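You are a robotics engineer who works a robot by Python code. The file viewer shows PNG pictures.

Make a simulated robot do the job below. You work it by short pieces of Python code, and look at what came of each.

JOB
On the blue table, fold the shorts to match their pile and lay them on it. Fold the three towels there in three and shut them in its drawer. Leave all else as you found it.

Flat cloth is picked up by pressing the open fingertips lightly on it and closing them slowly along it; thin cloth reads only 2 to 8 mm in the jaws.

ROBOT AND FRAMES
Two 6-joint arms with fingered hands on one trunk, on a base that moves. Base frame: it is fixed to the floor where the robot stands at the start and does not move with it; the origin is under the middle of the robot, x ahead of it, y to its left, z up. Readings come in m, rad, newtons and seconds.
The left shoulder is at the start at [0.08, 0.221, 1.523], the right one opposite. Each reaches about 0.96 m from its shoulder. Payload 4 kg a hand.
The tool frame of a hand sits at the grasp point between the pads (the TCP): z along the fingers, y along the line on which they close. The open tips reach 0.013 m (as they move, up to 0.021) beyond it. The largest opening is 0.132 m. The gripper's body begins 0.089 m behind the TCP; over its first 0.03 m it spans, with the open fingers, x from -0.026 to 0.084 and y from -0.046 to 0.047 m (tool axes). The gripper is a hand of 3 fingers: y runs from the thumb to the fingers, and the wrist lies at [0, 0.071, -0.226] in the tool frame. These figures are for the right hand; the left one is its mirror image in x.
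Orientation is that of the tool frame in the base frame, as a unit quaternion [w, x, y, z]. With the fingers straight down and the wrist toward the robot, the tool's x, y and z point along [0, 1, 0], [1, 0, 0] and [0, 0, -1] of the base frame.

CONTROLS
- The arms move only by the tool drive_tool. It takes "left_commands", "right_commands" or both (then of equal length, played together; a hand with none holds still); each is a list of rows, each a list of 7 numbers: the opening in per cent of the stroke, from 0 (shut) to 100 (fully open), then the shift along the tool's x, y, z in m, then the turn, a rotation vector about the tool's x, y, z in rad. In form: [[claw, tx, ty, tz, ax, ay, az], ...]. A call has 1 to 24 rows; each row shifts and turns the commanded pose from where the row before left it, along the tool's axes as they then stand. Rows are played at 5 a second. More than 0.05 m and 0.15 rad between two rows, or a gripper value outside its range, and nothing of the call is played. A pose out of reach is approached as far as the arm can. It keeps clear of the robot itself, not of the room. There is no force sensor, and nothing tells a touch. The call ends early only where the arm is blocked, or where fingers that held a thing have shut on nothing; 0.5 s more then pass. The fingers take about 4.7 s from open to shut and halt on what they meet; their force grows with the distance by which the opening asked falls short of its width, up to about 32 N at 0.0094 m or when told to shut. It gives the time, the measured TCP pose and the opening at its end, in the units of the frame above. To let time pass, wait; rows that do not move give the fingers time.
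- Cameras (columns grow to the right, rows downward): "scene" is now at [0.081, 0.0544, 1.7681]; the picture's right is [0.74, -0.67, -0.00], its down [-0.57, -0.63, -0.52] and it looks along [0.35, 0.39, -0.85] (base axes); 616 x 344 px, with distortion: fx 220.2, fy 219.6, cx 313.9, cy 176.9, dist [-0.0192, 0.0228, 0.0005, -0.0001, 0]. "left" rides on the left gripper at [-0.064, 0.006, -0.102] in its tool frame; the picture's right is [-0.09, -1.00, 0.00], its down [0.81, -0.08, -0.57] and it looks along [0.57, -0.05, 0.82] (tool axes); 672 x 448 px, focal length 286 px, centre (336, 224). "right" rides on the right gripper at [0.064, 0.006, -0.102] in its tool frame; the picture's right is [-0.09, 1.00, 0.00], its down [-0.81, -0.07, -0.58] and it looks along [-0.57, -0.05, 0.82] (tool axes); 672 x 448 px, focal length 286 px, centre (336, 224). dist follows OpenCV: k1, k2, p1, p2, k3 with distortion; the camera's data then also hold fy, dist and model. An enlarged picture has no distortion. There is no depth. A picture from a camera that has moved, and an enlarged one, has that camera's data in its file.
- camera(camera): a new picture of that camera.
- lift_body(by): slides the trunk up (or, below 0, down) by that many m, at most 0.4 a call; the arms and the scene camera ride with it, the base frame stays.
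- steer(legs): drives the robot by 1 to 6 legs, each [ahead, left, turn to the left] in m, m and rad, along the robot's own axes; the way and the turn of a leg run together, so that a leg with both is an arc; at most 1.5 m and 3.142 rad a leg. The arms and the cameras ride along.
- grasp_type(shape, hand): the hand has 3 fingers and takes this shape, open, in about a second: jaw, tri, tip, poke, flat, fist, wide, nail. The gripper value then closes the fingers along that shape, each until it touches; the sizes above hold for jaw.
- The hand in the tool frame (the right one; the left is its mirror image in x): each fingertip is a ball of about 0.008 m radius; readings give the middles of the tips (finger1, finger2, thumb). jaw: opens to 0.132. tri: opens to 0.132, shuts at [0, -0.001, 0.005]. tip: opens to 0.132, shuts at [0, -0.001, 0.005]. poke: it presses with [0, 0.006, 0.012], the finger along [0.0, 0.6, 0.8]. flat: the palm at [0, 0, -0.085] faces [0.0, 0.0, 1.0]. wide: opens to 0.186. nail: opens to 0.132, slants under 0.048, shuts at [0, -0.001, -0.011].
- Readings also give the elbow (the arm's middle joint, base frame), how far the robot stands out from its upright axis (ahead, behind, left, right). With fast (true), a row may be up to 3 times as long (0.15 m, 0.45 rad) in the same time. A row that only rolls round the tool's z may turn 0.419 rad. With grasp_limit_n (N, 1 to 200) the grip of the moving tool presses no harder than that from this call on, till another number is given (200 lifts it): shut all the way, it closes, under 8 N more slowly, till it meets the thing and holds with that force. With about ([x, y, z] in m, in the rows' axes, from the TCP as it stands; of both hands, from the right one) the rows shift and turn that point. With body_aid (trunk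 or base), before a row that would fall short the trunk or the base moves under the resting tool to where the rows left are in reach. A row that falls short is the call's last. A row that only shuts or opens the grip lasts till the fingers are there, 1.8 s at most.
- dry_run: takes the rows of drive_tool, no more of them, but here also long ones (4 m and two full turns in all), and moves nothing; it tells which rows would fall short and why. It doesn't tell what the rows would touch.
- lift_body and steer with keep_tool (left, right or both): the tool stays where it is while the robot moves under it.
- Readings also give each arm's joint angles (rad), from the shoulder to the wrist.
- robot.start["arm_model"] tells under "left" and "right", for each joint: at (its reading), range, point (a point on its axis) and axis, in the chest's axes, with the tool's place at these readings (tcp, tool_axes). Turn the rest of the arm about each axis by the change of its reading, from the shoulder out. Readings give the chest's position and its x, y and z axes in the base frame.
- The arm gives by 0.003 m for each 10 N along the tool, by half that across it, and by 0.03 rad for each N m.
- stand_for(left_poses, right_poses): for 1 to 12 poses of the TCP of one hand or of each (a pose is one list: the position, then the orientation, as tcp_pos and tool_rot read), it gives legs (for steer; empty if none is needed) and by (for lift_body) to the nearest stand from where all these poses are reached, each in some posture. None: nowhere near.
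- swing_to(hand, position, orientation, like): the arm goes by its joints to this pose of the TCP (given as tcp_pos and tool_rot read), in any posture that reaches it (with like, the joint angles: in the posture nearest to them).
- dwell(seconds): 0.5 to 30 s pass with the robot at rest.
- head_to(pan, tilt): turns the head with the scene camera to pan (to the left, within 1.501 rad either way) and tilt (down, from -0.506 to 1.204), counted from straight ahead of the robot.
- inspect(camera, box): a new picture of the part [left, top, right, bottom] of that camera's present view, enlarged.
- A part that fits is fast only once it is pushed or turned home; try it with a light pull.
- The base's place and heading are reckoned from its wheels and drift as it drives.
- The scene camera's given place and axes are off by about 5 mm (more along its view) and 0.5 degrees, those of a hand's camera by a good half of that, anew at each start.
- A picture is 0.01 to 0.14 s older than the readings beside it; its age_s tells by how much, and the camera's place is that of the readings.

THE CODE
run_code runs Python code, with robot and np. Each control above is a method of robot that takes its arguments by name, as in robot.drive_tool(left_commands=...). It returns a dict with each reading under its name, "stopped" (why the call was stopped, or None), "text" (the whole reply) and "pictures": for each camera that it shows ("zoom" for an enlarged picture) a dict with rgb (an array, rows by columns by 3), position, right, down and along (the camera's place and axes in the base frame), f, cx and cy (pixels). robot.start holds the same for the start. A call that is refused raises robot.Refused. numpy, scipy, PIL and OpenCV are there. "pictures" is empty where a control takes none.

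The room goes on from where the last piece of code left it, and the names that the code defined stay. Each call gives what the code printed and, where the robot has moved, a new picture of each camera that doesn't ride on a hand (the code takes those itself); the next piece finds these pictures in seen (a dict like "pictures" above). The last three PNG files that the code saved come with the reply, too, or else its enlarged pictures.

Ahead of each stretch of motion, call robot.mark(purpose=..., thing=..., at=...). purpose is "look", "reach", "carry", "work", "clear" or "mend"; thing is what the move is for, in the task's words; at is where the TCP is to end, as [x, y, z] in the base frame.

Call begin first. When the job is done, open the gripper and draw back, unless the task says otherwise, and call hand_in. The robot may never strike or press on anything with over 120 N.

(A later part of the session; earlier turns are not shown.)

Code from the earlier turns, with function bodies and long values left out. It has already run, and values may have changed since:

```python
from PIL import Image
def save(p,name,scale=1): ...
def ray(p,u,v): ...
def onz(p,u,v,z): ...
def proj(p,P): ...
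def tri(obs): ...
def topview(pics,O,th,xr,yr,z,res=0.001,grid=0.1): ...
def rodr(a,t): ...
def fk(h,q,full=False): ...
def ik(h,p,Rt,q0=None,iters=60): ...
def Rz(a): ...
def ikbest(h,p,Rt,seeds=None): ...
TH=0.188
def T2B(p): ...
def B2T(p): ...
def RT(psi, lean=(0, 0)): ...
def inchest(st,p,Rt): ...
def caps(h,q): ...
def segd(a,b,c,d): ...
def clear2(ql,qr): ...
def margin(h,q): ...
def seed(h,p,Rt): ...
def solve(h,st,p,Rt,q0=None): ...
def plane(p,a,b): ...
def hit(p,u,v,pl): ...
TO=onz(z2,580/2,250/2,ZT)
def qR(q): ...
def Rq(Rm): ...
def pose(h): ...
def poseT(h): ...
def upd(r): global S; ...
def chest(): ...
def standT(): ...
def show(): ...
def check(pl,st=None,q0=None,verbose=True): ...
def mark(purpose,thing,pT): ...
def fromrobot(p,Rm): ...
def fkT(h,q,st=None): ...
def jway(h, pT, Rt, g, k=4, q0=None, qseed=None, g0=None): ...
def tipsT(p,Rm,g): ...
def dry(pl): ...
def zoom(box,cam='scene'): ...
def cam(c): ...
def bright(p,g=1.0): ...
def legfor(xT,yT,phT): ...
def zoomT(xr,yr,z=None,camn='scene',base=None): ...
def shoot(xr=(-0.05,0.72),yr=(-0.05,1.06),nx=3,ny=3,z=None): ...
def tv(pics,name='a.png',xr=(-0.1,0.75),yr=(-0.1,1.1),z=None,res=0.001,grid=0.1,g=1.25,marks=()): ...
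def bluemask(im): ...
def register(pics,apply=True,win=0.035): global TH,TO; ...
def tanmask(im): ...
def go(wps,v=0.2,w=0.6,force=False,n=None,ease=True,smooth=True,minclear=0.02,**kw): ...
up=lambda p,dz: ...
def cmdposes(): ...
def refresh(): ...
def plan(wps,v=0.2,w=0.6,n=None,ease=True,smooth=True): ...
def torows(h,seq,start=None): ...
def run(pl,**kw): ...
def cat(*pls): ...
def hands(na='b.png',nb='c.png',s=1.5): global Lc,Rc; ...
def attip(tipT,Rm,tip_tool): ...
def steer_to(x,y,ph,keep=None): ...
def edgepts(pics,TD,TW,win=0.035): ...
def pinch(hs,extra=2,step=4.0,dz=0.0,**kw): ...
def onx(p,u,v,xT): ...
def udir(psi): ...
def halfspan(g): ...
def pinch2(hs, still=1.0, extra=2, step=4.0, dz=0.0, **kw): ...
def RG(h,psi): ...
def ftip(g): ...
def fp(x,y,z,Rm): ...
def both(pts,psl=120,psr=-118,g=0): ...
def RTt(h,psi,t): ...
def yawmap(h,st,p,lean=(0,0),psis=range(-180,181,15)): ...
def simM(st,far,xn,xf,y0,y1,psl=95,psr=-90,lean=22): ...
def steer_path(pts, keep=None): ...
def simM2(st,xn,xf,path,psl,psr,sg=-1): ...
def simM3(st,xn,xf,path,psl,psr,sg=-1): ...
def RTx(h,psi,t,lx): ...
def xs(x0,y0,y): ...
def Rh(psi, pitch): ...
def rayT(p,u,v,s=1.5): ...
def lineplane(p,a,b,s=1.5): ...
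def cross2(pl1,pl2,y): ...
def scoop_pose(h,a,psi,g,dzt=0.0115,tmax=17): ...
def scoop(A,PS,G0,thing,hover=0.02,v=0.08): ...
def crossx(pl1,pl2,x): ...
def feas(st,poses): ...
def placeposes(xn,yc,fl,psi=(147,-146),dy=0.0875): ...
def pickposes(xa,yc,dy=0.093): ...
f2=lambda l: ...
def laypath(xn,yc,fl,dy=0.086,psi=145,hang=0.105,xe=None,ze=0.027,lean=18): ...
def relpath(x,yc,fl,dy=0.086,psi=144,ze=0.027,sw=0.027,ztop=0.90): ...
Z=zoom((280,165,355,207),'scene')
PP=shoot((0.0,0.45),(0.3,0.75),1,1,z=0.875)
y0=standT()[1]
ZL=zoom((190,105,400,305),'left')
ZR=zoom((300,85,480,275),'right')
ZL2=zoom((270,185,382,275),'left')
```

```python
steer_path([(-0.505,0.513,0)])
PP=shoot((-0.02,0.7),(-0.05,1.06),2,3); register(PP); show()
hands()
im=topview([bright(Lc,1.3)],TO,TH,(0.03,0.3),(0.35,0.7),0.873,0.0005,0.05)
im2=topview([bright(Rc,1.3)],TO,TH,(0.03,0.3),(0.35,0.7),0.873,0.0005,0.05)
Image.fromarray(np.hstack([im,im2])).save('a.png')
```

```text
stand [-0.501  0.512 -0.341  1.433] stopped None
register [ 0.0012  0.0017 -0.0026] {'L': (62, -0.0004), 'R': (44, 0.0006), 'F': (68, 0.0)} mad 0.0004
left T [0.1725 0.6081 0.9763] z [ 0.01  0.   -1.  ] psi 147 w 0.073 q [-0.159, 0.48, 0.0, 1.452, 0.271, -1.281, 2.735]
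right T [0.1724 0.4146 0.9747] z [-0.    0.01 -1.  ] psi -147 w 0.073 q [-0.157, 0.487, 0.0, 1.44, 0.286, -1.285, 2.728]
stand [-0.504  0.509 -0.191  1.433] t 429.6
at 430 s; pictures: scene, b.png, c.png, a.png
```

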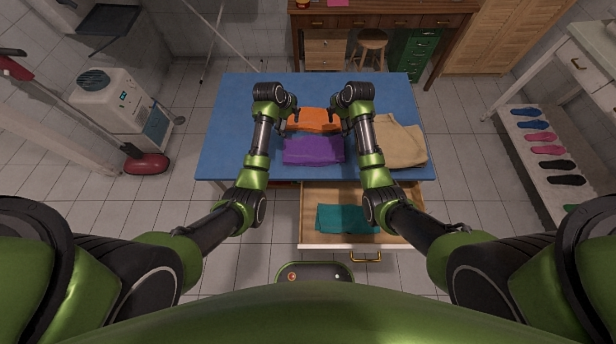

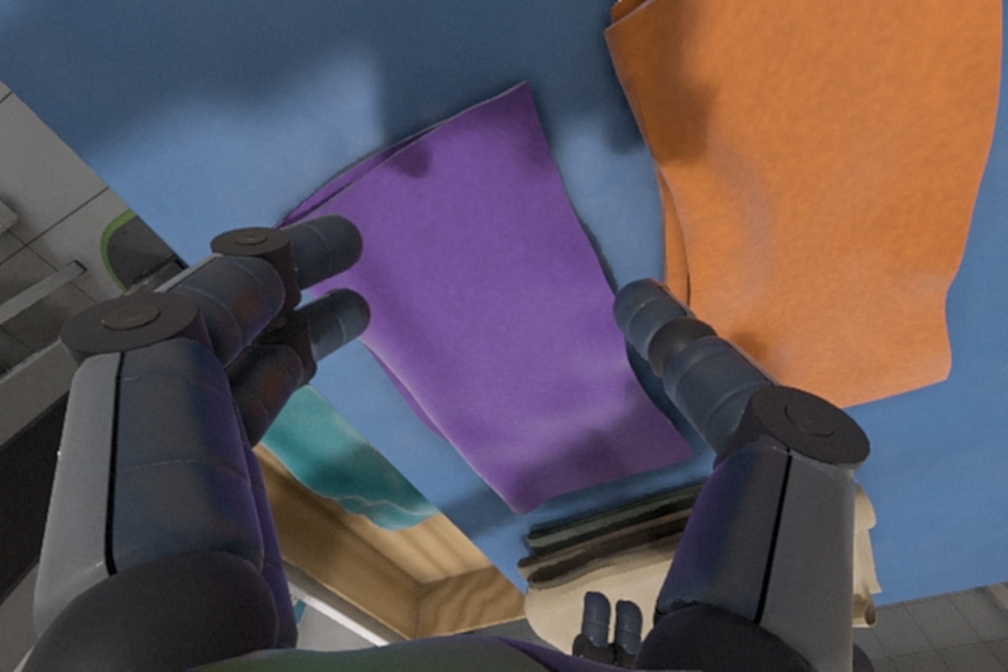

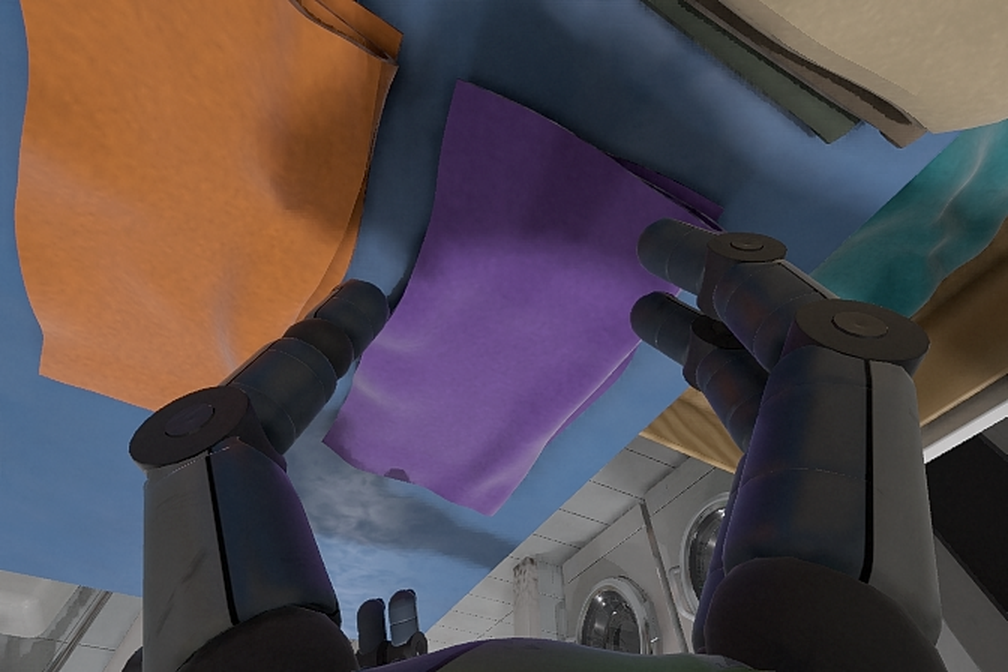

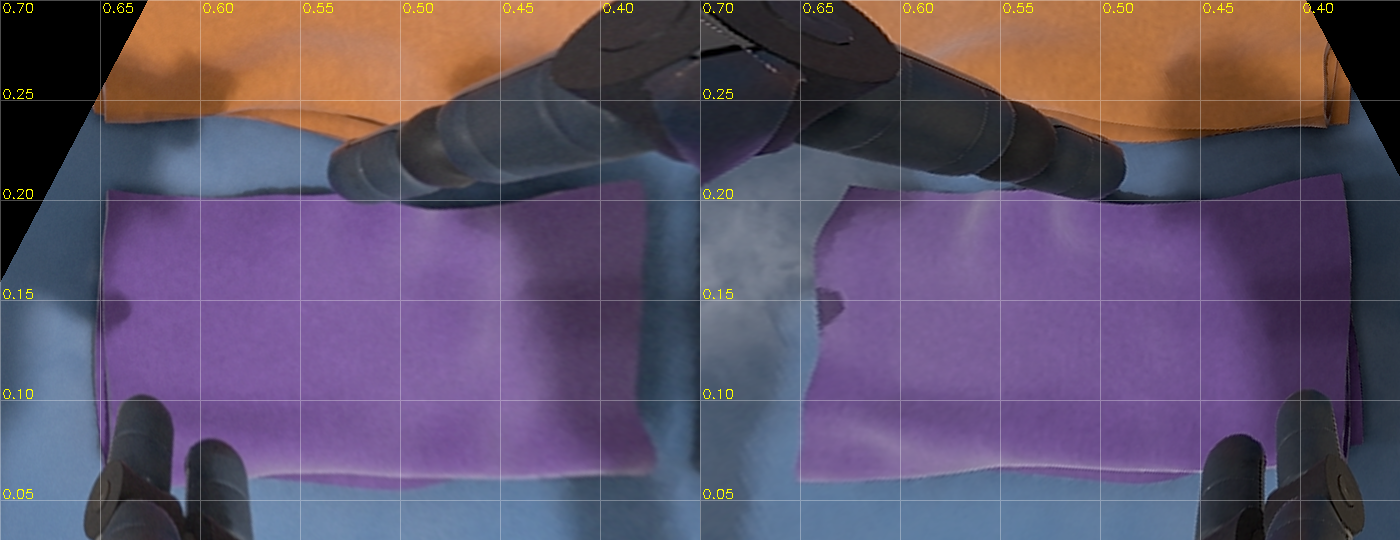

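```python
r=scoop({'left':(0.143,0.610,0.8768),'right':(0.143,0.420,0.8768)},{'left':147,'right':-147},{'left':55,'right':52},'purple towel',v=0.1)
show(); hands(); Z=zoom((262,110,372,180),'scene'); save(bright(Z,1.3),'a.png',2)
```

```text
rows 8 margins {'left': np.float64(0.27), 'right': np.float64(0.24)} clear 0.027 maxdq 0.08 bad [] qend {'left': array([-0.21,  0.61,  0.  ,  0.95,  0.22, -1.06,  2.72]), 'right': array([-0.24,  0.61,  0.  ,  0.95,  0.21, -1.04,  2.74])}
left err [0.0017 0.0006 0.0049] rot 0.016 w 0.0718
right err [0.0003 0.0005 0.0039] rot 0.012 w 0.0682
rows 16 margins {'left': np.float64(0.25), 'right': np.float64(0.23)} clear 0.029 maxdq 0.04 bad [] qend {'left': array([-0.21,  0.64,  0.  ,  0.91,  0.14, -1.2 ,  2.75]), 'right': array([-0.24,  0.65,  0.  ,  0.9 ,  0.14, -1.18,  2.78])}
left err [ 0.0019 -0.0035  0.0017] rot 0.010 w 0.0182
right err [0.0011 0.0033 0.0019] rot 0.017 w 0.0169
left T [0.1568 0.5987 0.8791] z [-0.25  0.17 -0.95] psi 147 w 0.0182 q [-0.229, 0.632, 0.0, 0.949, 0.131, -1.213, 2.773]
right T [0.156  0.431  0.8795] z [-0.25 -0.15 -0.96] psi -146 w 0.0169 q [-0.234, 0.63, 0.0, 0.953, 0.155, -1.21, 2.763]
stand [-0.504  0.509 -0.191  1.433] t 435.2
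at 435 s; pictures: scene, b.png, c.png, a.png
```

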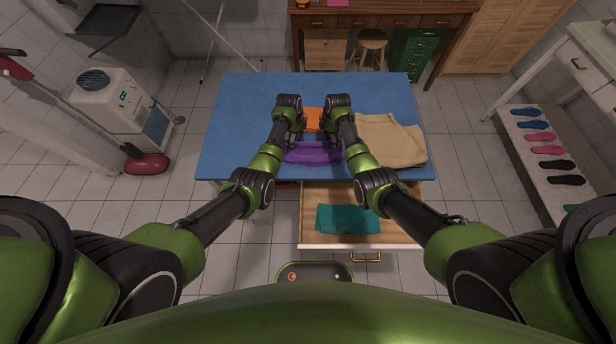

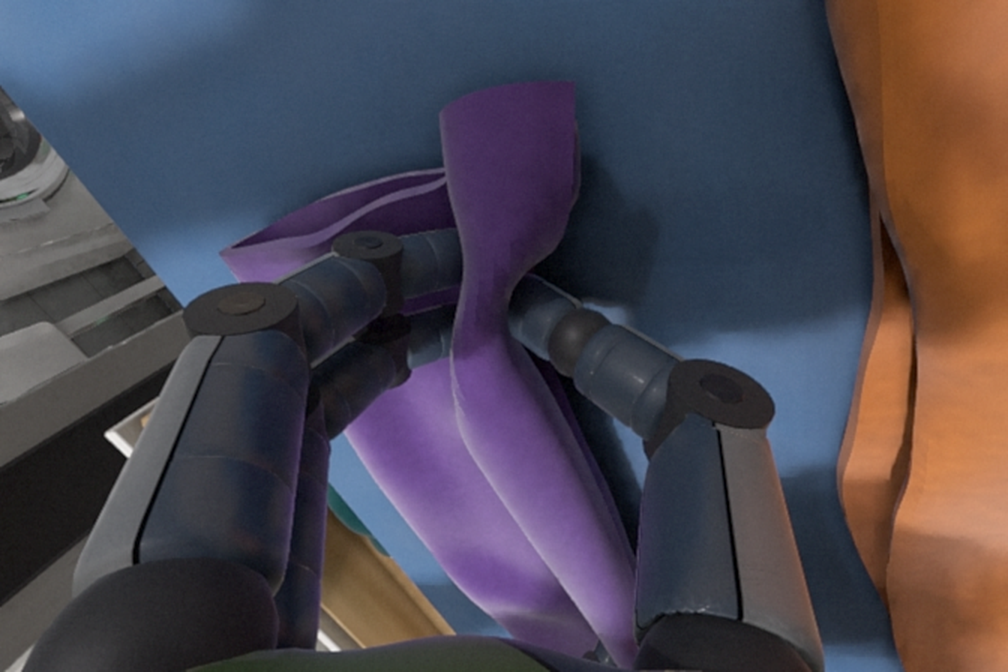

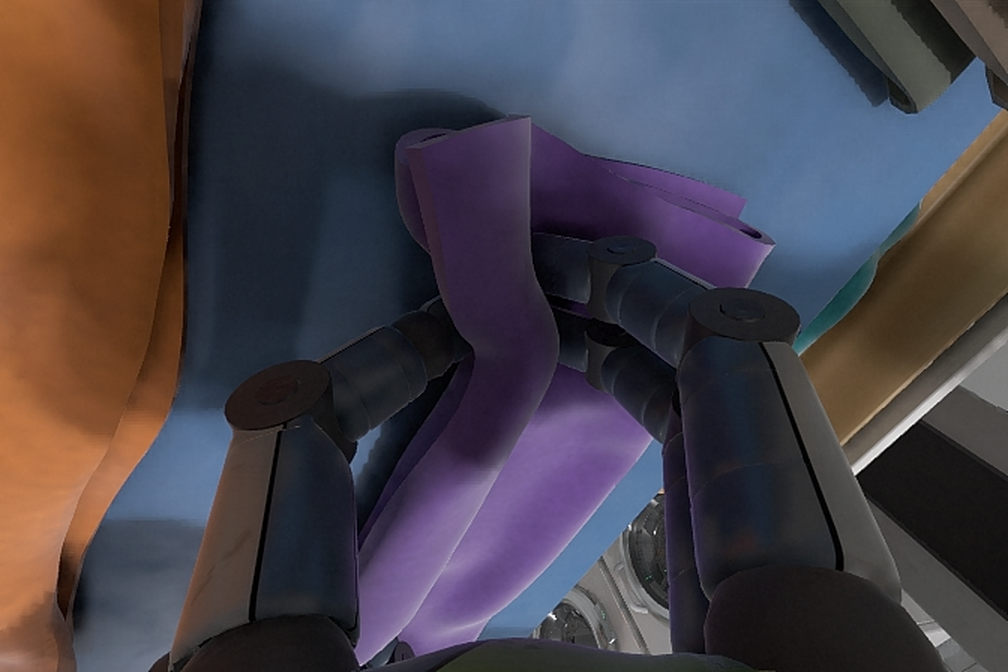

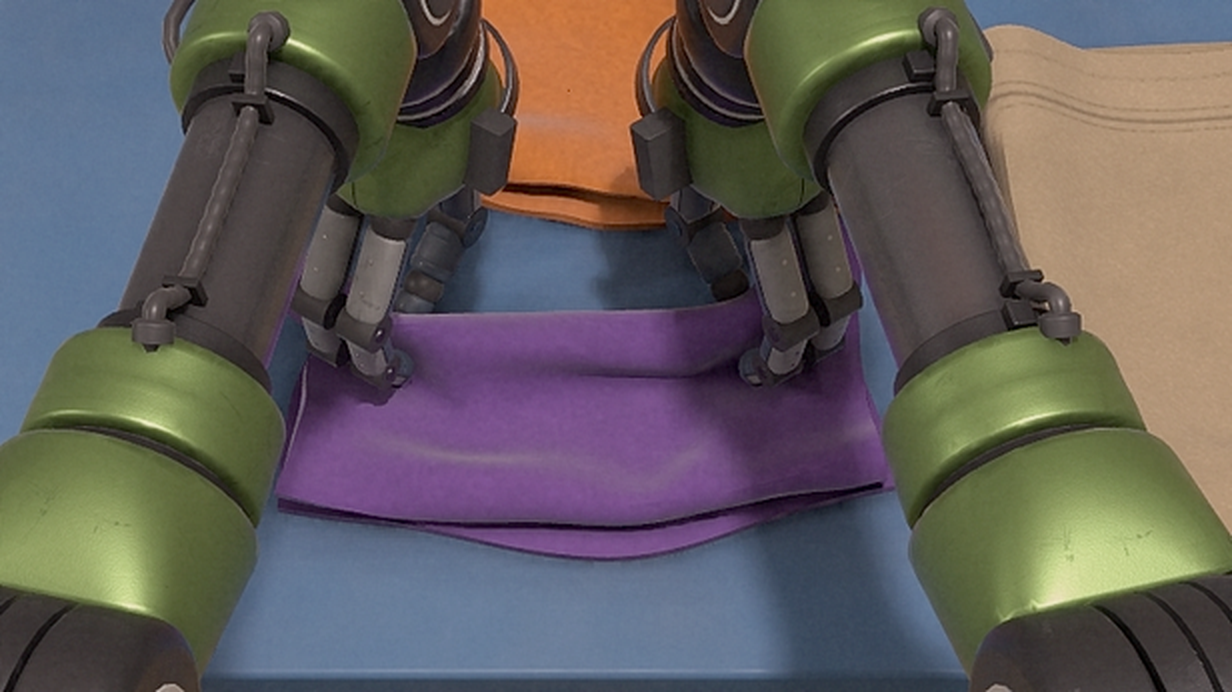

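```python
refresh()
yc=0.515
def liftpath(x,yc,xe,dy=0.085,psi=145,z=1.02):
    o={}
    for h,s in (('left',1),('right',-1)):
        y=yc+s*dy; ps=s*psi
        o[h]=[((x-0.012,y,0.915),RT(ps,(10,0)),0),((x-0.05,y,0.965),RT(ps,(5,0)),0),((xe,y,z),RT(ps,(3,0)),0)]
    return o
W=liftpath(0.156,yc,0.04)
mark('carry','purple towel',(-0.126,0.283,0.78))
r=go(W,v=0.12,minclear=0.0)
show(); hands(); Z=zoom((262,120,372,190),'scene'); save(bright(Z,1.3),'a.png',2)
```

```text
rows 10 margins {'left': np.float64(0.17), 'right': np.float64(0.14)} clear 0.047 maxdq 0.15 bad [] qend {'left': array([-0.2 ,  0.25,  0.  ,  1.95,  0.27, -1.59,  2.84]), 'right': array([-0.24,  0.26,  0.  ,  1.93,  0.24, -1.58,  2.86])}
left err [-0.0002 -0.0027 -0.0009] rot 0.008 w 0.0169
right err [0.0018 0.0001 0.0003] rot 0.017 w 0.0161
left T [0.0398 0.5973 1.0191] z [-0.05 -0.   -1.  ] psi 145 w 0.0169 q [-0.223, 0.241, 0.0, 1.962, 0.25, -1.581, 2.854]
right T [0.0418 0.4301 1.0203] z [-0.06  0.01 -1.  ] psi -144 w 0.0161 q [-0.227, 0.257, 0.0, 1.943, 0.267, -1.592, 2.852]
stand [-0.504  0.509 -0.191  1.433] t 437.8
at 439 s; pictures: scene, b.png, c.png, a.png
```

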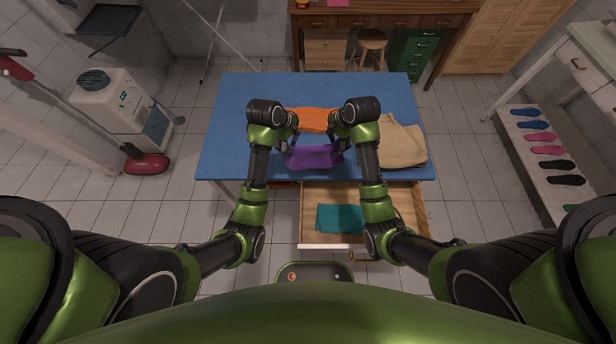

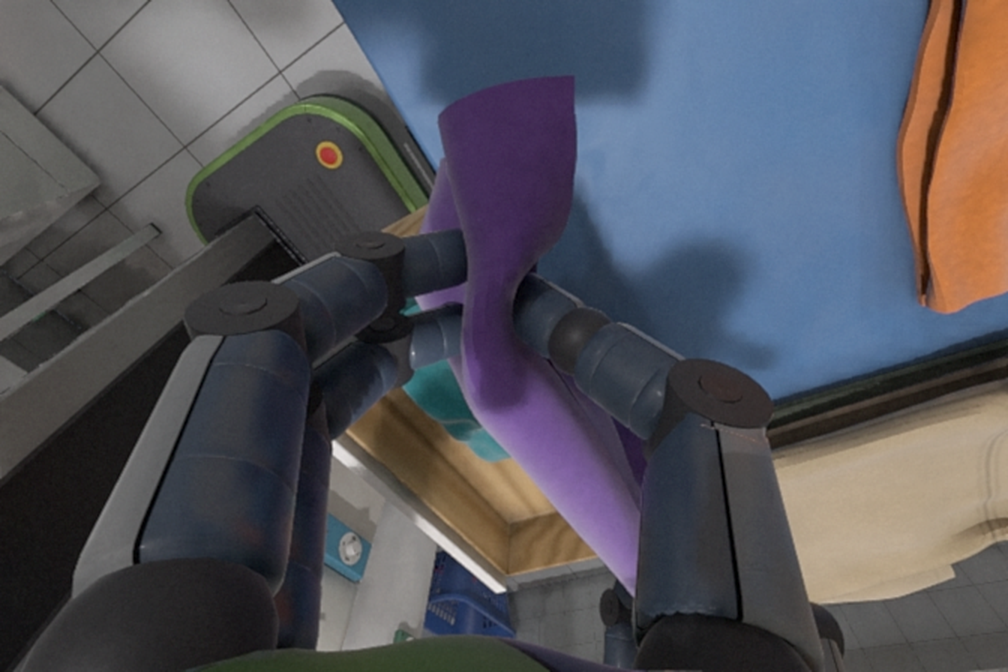

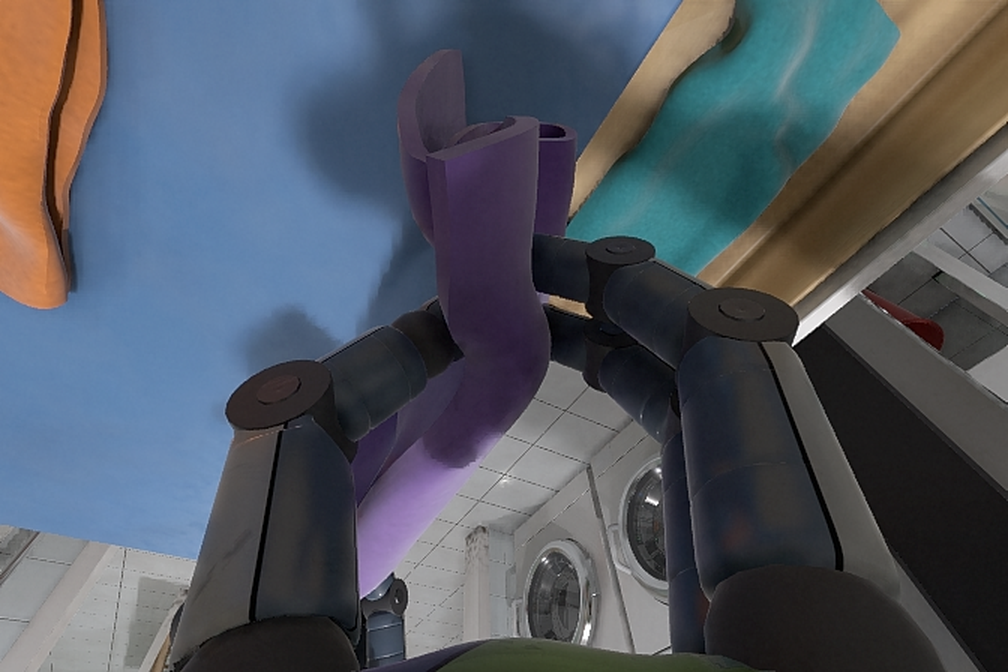

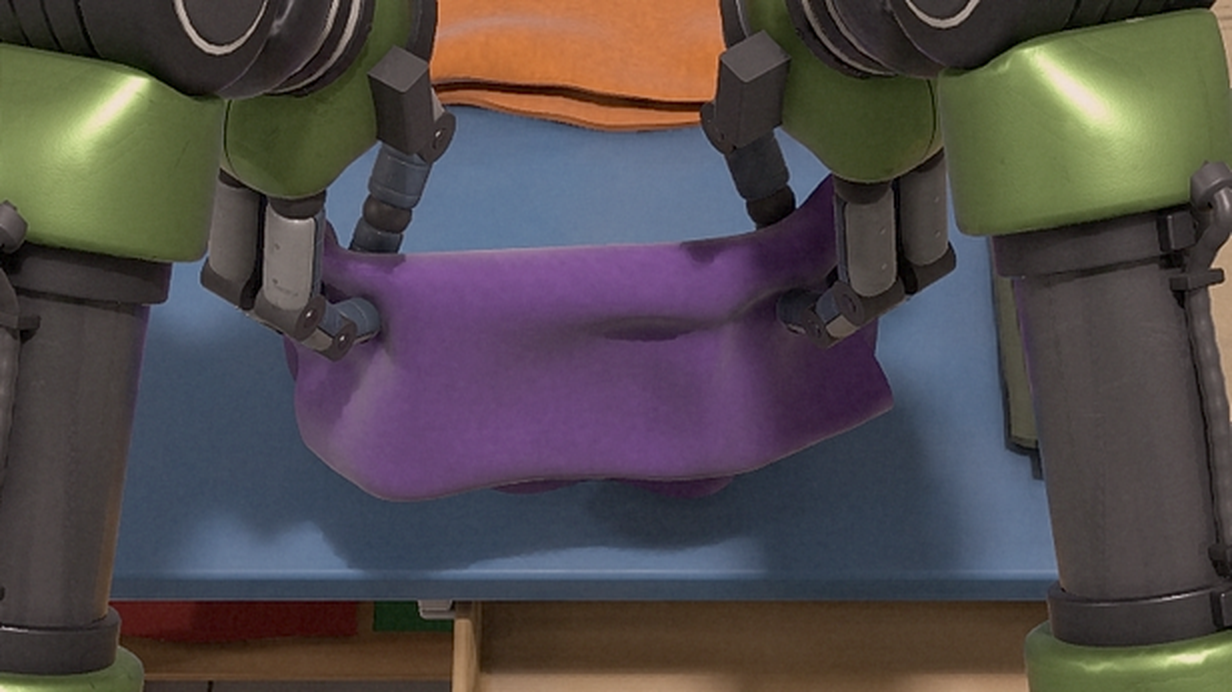

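```python
steer_path([(-0.65,0.366,0)])
PP=shoot((-0.02,0.7),(-0.05,1.06),2,3); register(PP); show()
Z=zoom((258,125,398,230),'scene'); save(bright(Z,1.4),'a.png',2); hands()
```

```text
stand [-0.652  0.368  0.21   1.432] stopped None
register [-0.0044 -0.0031 -0.0006] {'L': (61, -0.0007), 'R': (47, 0.0013), 'F': (59, -0.0001)} mad 0.0006
left T [-0.1044  0.4563  1.0187] z [-0.05  0.   -1.  ] psi 145 w 0.0169 q [-0.225, 0.241, 0.0, 1.962, 0.25, -1.583, 2.854]
right T [-0.1013  0.2891  1.0197] z [-0.06  0.01 -1.  ] psi -144 w 0.016 q [-0.227, 0.255, 0.0, 1.944, 0.267, -1.588, 2.848]
stand [-0.648  0.371  0.246  1.432] t 441.6
at 443 s; pictures: scene, a.png, b.png, c.png
```

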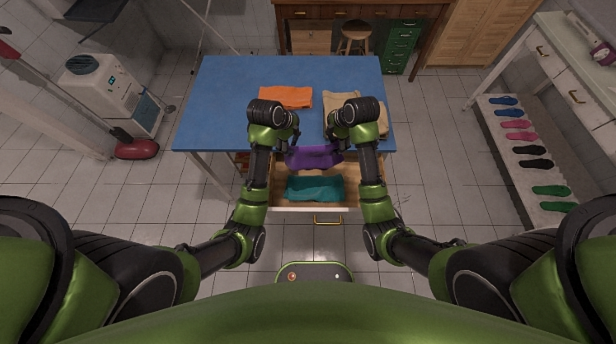

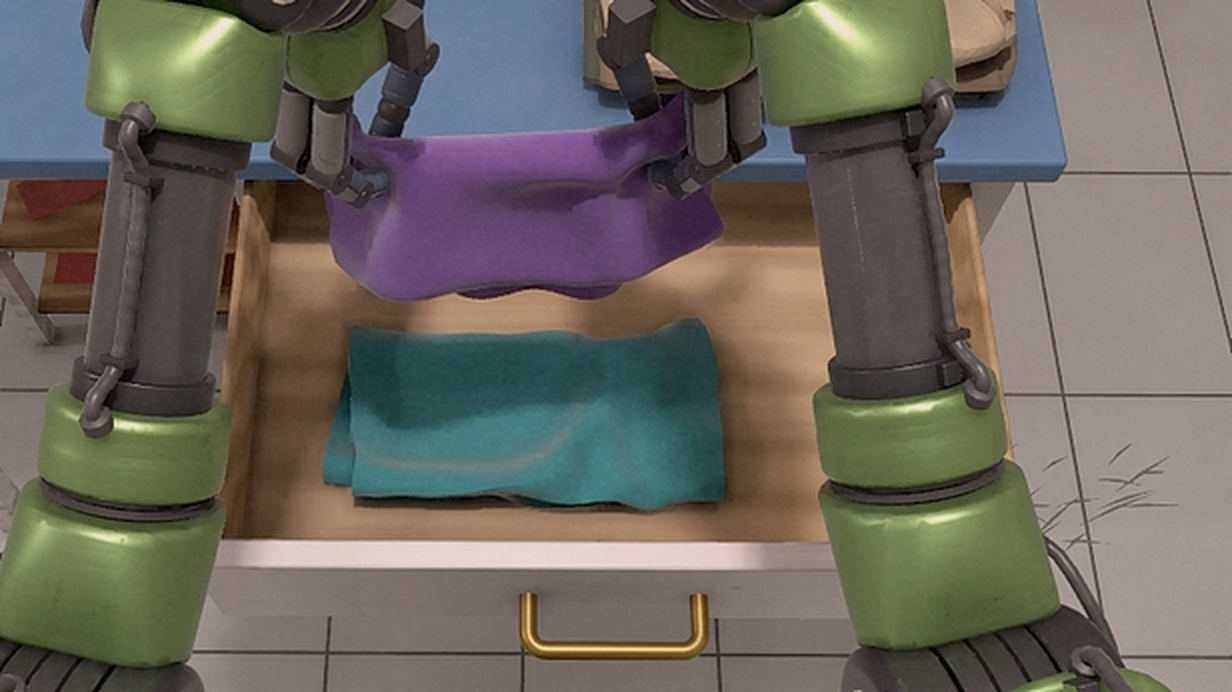

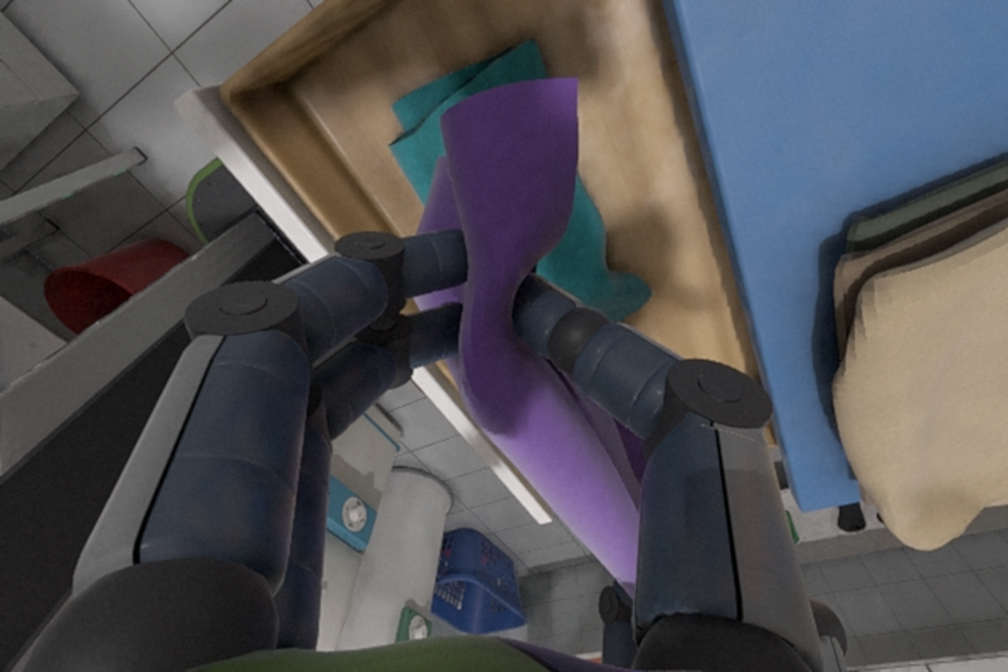

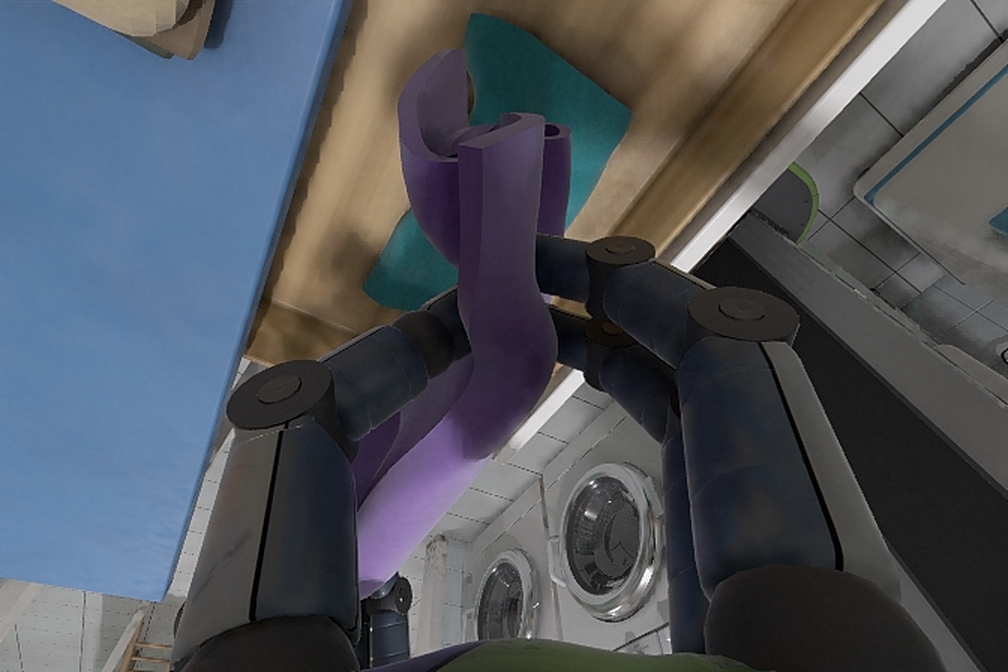

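```python
def laypath2(yc,fl,dy=0.085,psi=144,dx=0.0):
    o={}
    for h,s in (('left',1),('right',-1)):
        y=yc+s*dy; ps=s*psi
        o[h]=[((x+dx,y,z if i==0 else z+fl),RT(ps,(ln,0)),0) for i,(x,z,ln) in enumerate([(-0.205,0.965,3),(-0.212,0.128,5),(-0.203,0.103,10),(-0.17,0.081,15),(-0.137,0.055,18),(-0.122,0.035,18)])]
    return o
refresh()
W=laypath2(0.37,0.757)
mark('carry','purple towel',W['right'][-1][0])
r=go(W,v=0.11,minclear=0.0)
show(); hands(); Z=zoom((270,150,366,212),'scene'); save(bright(Z,1.5),'a.png',2)
```

```text
rows 17 margins {'left': np.float64(0.13), 'right': np.float64(0.13)} clear 0.066 maxdq 0.12 bad [] qend {'left': array([-0.2 ,  0.26,  0.  ,  1.25,  0.35, -1.18,  2.7 ]), 'right': array([-0.2 ,  0.26,  0.  ,  1.26,  0.35, -1.19,  2.7 ])}
left err [ 0.0018 -0.0018  0.0006] rot 0.009 w 0.0158
right err [-0.0001  0.003   0.0001] rot 0.010 w 0.0154
left T [-0.1202  0.4532  0.7926] z [-0.3  -0.01 -0.95] psi 143 w 0.0158 q [-0.204, 0.251, 0.0, 1.276, 0.351, -1.185, 2.709]
right T [-0.1221  0.288   0.7921] z [-0.31  0.   -0.95] psi -142 w 0.0154 q [-0.204, 0.253, 0.0, 1.272, 0.356, -1.194, 2.705]
stand [-0.648  0.371  0.246  1.433] t 447.1
at 447 s; pictures: scene, b.png, c.png, a.png
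```

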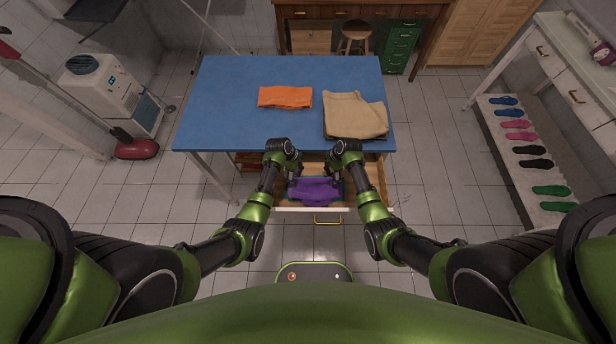

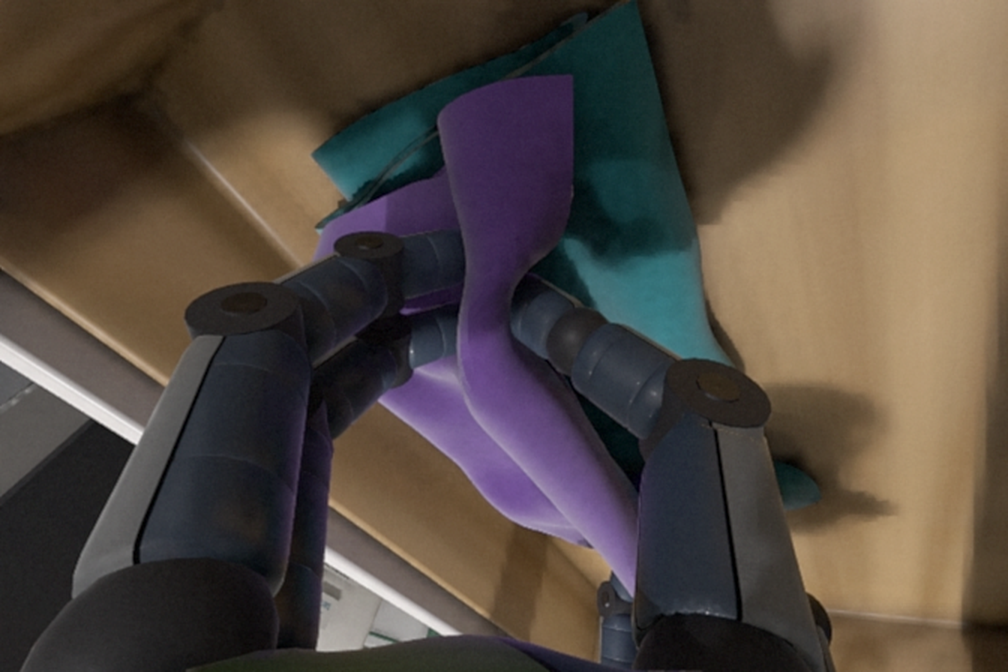

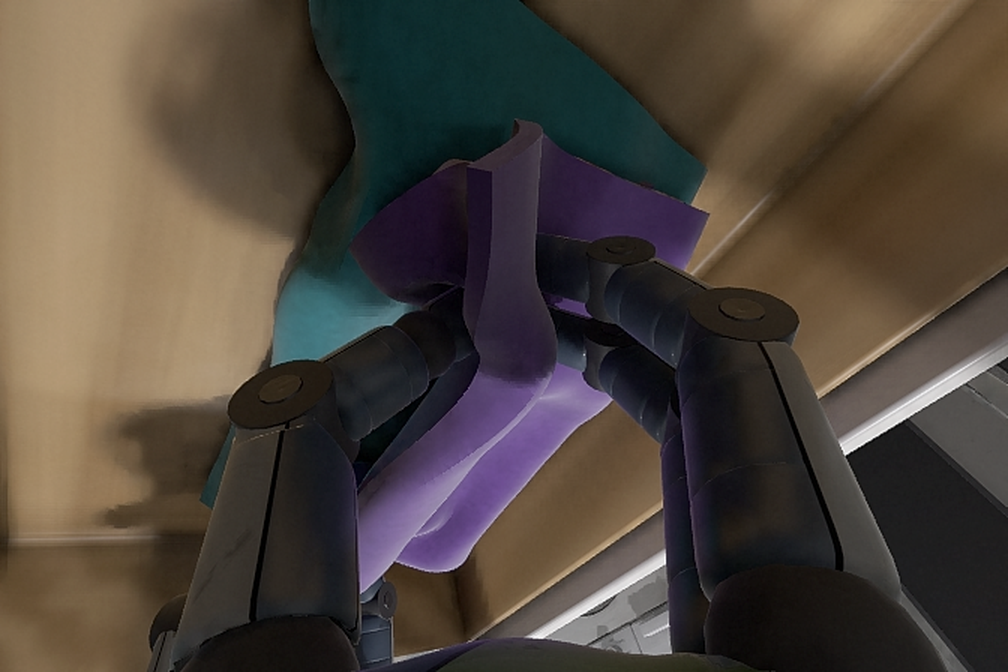

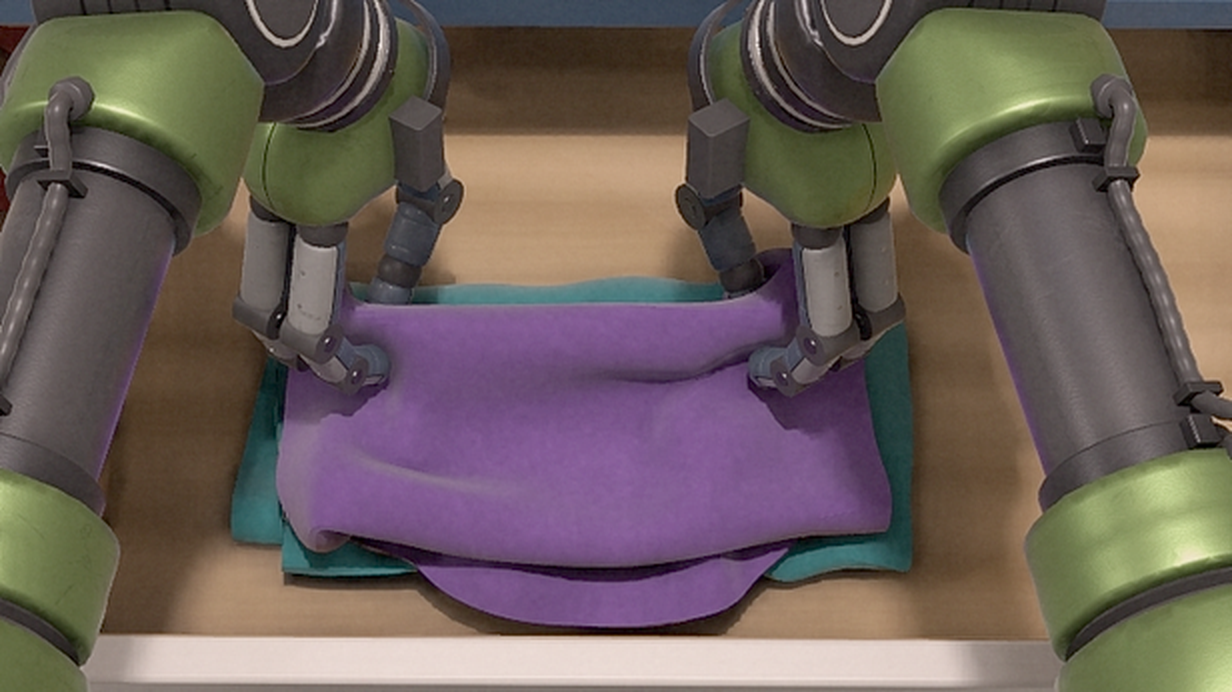

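```python
def combpath(yc,ze,dy=0.085,psi=144,lift=True,xe=-0.122):
    pts=[(-0.15,0.85,12),(-0.20,0.93,5),(-0.25,0.966,3)] if lift else [(-0.22,0.985,3)]
    pts+=[(-0.30,0.955,3),(-0.308,0.912,4),(-0.275,0.886,8),(-0.235,0.863,12),(-0.19,max(0.835,ze+0.03),16),(-0.152,max(0.807,ze+0.01),18),(xe,ze,18)]
    return {h:[((x,yc+s*dy,z),RT(s*psi,(ln,0)),0) for x,z,ln in pts] for h,s in (('left',1),('right',-1))}
refresh()
W=combpath(0.37,0.792)
pl=plan(W,0.12); check(pl); print(dry(pl))
```

```text
rows 25 margins {'left': np.float64(0.06), 'right': np.float64(0.05)} clear 0.069 maxdq 0.13 bad [] qend {'left': array([-0.2 ,  0.26,  0.  ,  1.25,  0.35, -1.18,  2.7 ]), 'right': array([-0.2 ,  0.26,  0.  ,  1.26,  0.35, -1.19,  2.7 ])}
every row is in reach
at 447 s; pictures: scene
```

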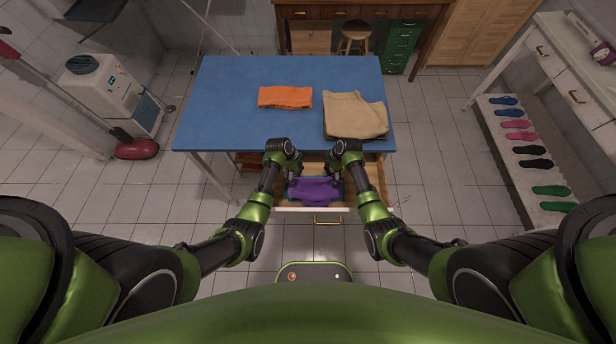

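```python
W1={h:W[h][:7] for h in W}; W2={h:W[h][7:] for h in W}
mark('mend','purple towel',W['right'][-1][0])
r=go(W1,v=0.13,minclear=0.0)
show(); hands(); Z=zoom((270,165,366,227),'scene'); save(bright(Z,1.5),'a.png',2)
```

```text
rows 18 margins {'left': np.float64(0.06), 'right': np.float64(0.05)} clear 0.069 maxdq 0.14 bad [] qend {'left': array([-0.28, -0.1 ,  0.  ,  1.9 ,  0.28, -1.33,  2.83]), 'right': array([-0.28, -0.11,  0.  ,  1.9 ,  0.28, -1.33,  2.84])}
left err [-0.0007 -0.0023 -0.0003] rot 0.005 w 0.0154
right err [0.0011 0.0002 0.0003] rot 0.012 w 0.0152
left T [-0.2357  0.4527  0.8627] z [-0.2  -0.   -0.98] psi 143 w 0.0154 q [-0.29, -0.117, 0.0, 1.915, 0.274, -1.325, 2.843]
right T [-0.2339  0.2852  0.8633] z [-0.21  0.01 -0.98] psi -143 w 0.0152 q [-0.278, -0.11, 0.0, 1.909, 0.288, -1.335, 2.834]
stand [-0.648  0.371  0.246  1.433] t 451.3
at 451 s; pictures: scene, b.png, c.png, a.png
```

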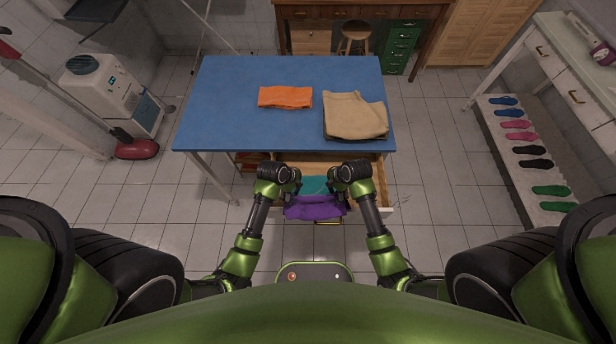

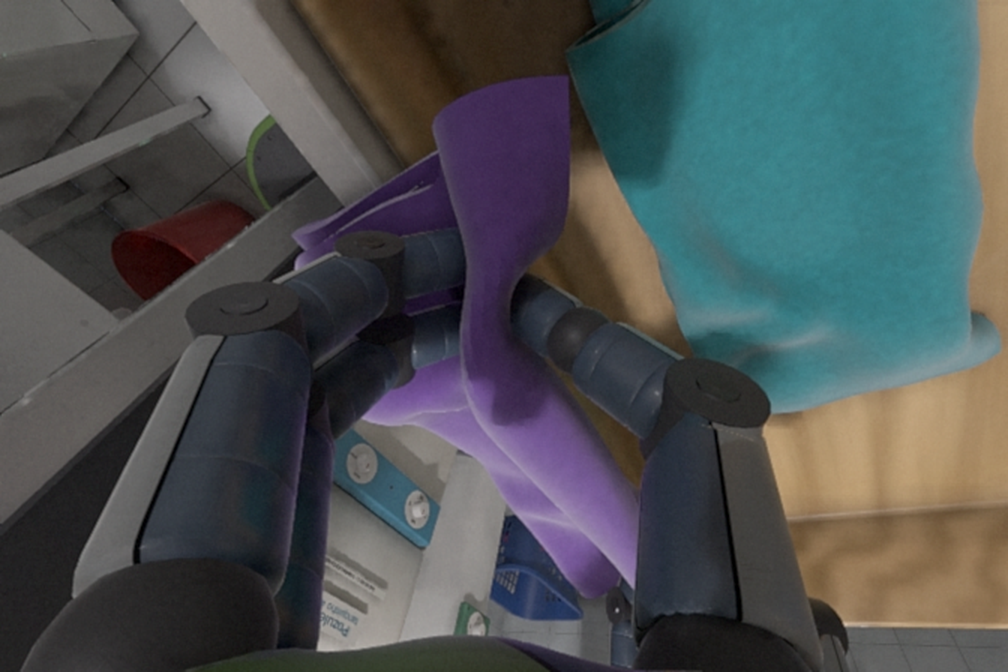

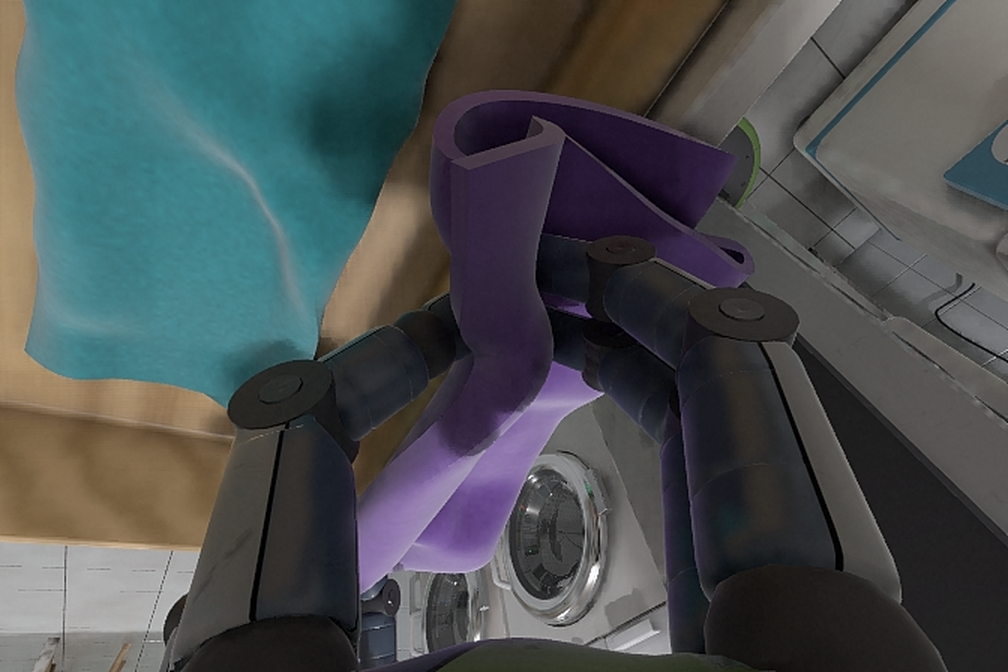

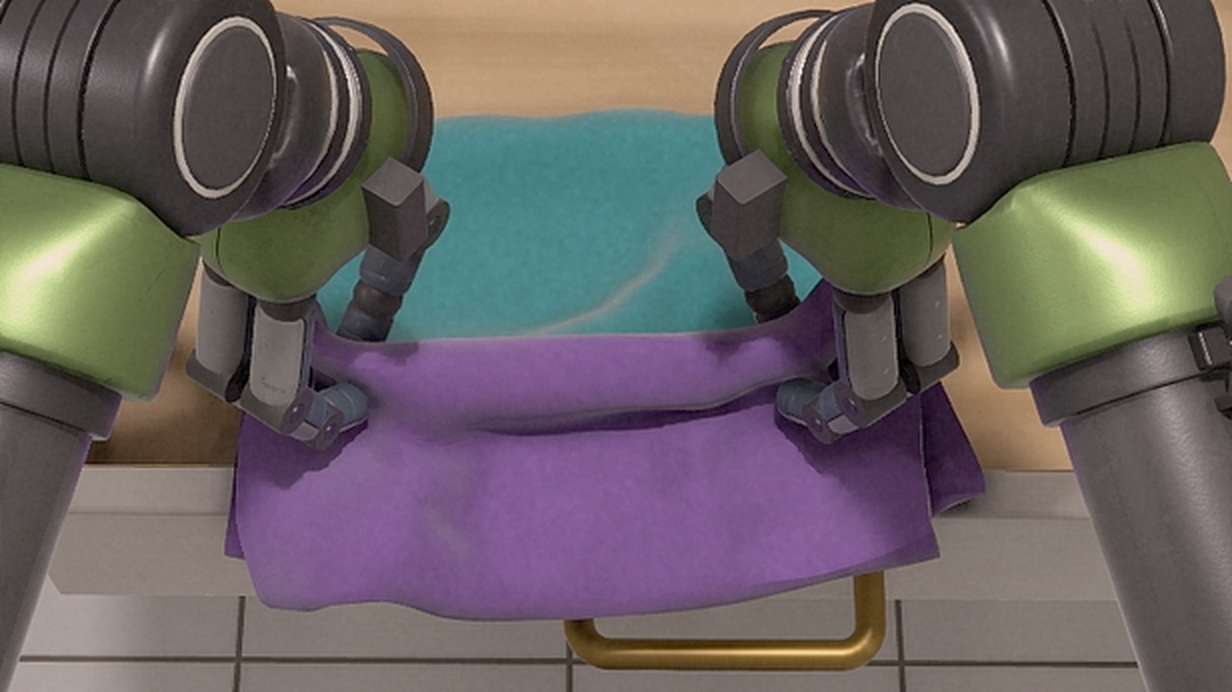

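```python
W2={h:[((x,0.37+s*0.085,z),RT(s*144,(ln,0)),0) for x,z,ln in [(-0.205,0.836,16),(-0.175,0.806,19),(-0.148,0.794,19),(-0.120,0.791,18)]] for h,s in (('left',1),('right',-1))}
r=go(W2,v=0.12,minclear=0.0)
show(); hands(); Z=zoom((270,150,366,212),'scene'); save(bright(Z,1.5),'a.png',2)
```

```text
rows 8 margins {'left': np.float64(0.17), 'right': np.float64(0.17)} clear 0.070 maxdq 0.12 bad [] qend {'left': array([-0.2 ,  0.27,  0.  ,  1.24,  0.35, -1.18,  2.7 ]), 'right': array([-0.2 ,  0.27,  0.  ,  1.25,  0.35, -1.18,  2.7 ])}
left err [ 0.0003 -0.0014  0.0005] rot 0.003 w 0.0151
right err [-0.0007  0.0033 -0.0011] rot 0.014 w 0.0152
left T [-0.1197  0.4536  0.7915] z [-0.31 -0.   -0.95] psi 143 w 0.0151 q [-0.204, 0.257, 0.0, 1.265, 0.351, -1.189, 2.704]
right T [-0.1207  0.2883  0.7899] z [-0.32  0.01 -0.95] psi -142 w 0.0152 q [-0.204, 0.262, 0.0, 1.253, 0.36, -1.19, 2.704]
stand [-0.648  0.371  0.246  1.433] t 453.5
at 454 s; pictures: scene, b.png, c.png, a.png
```

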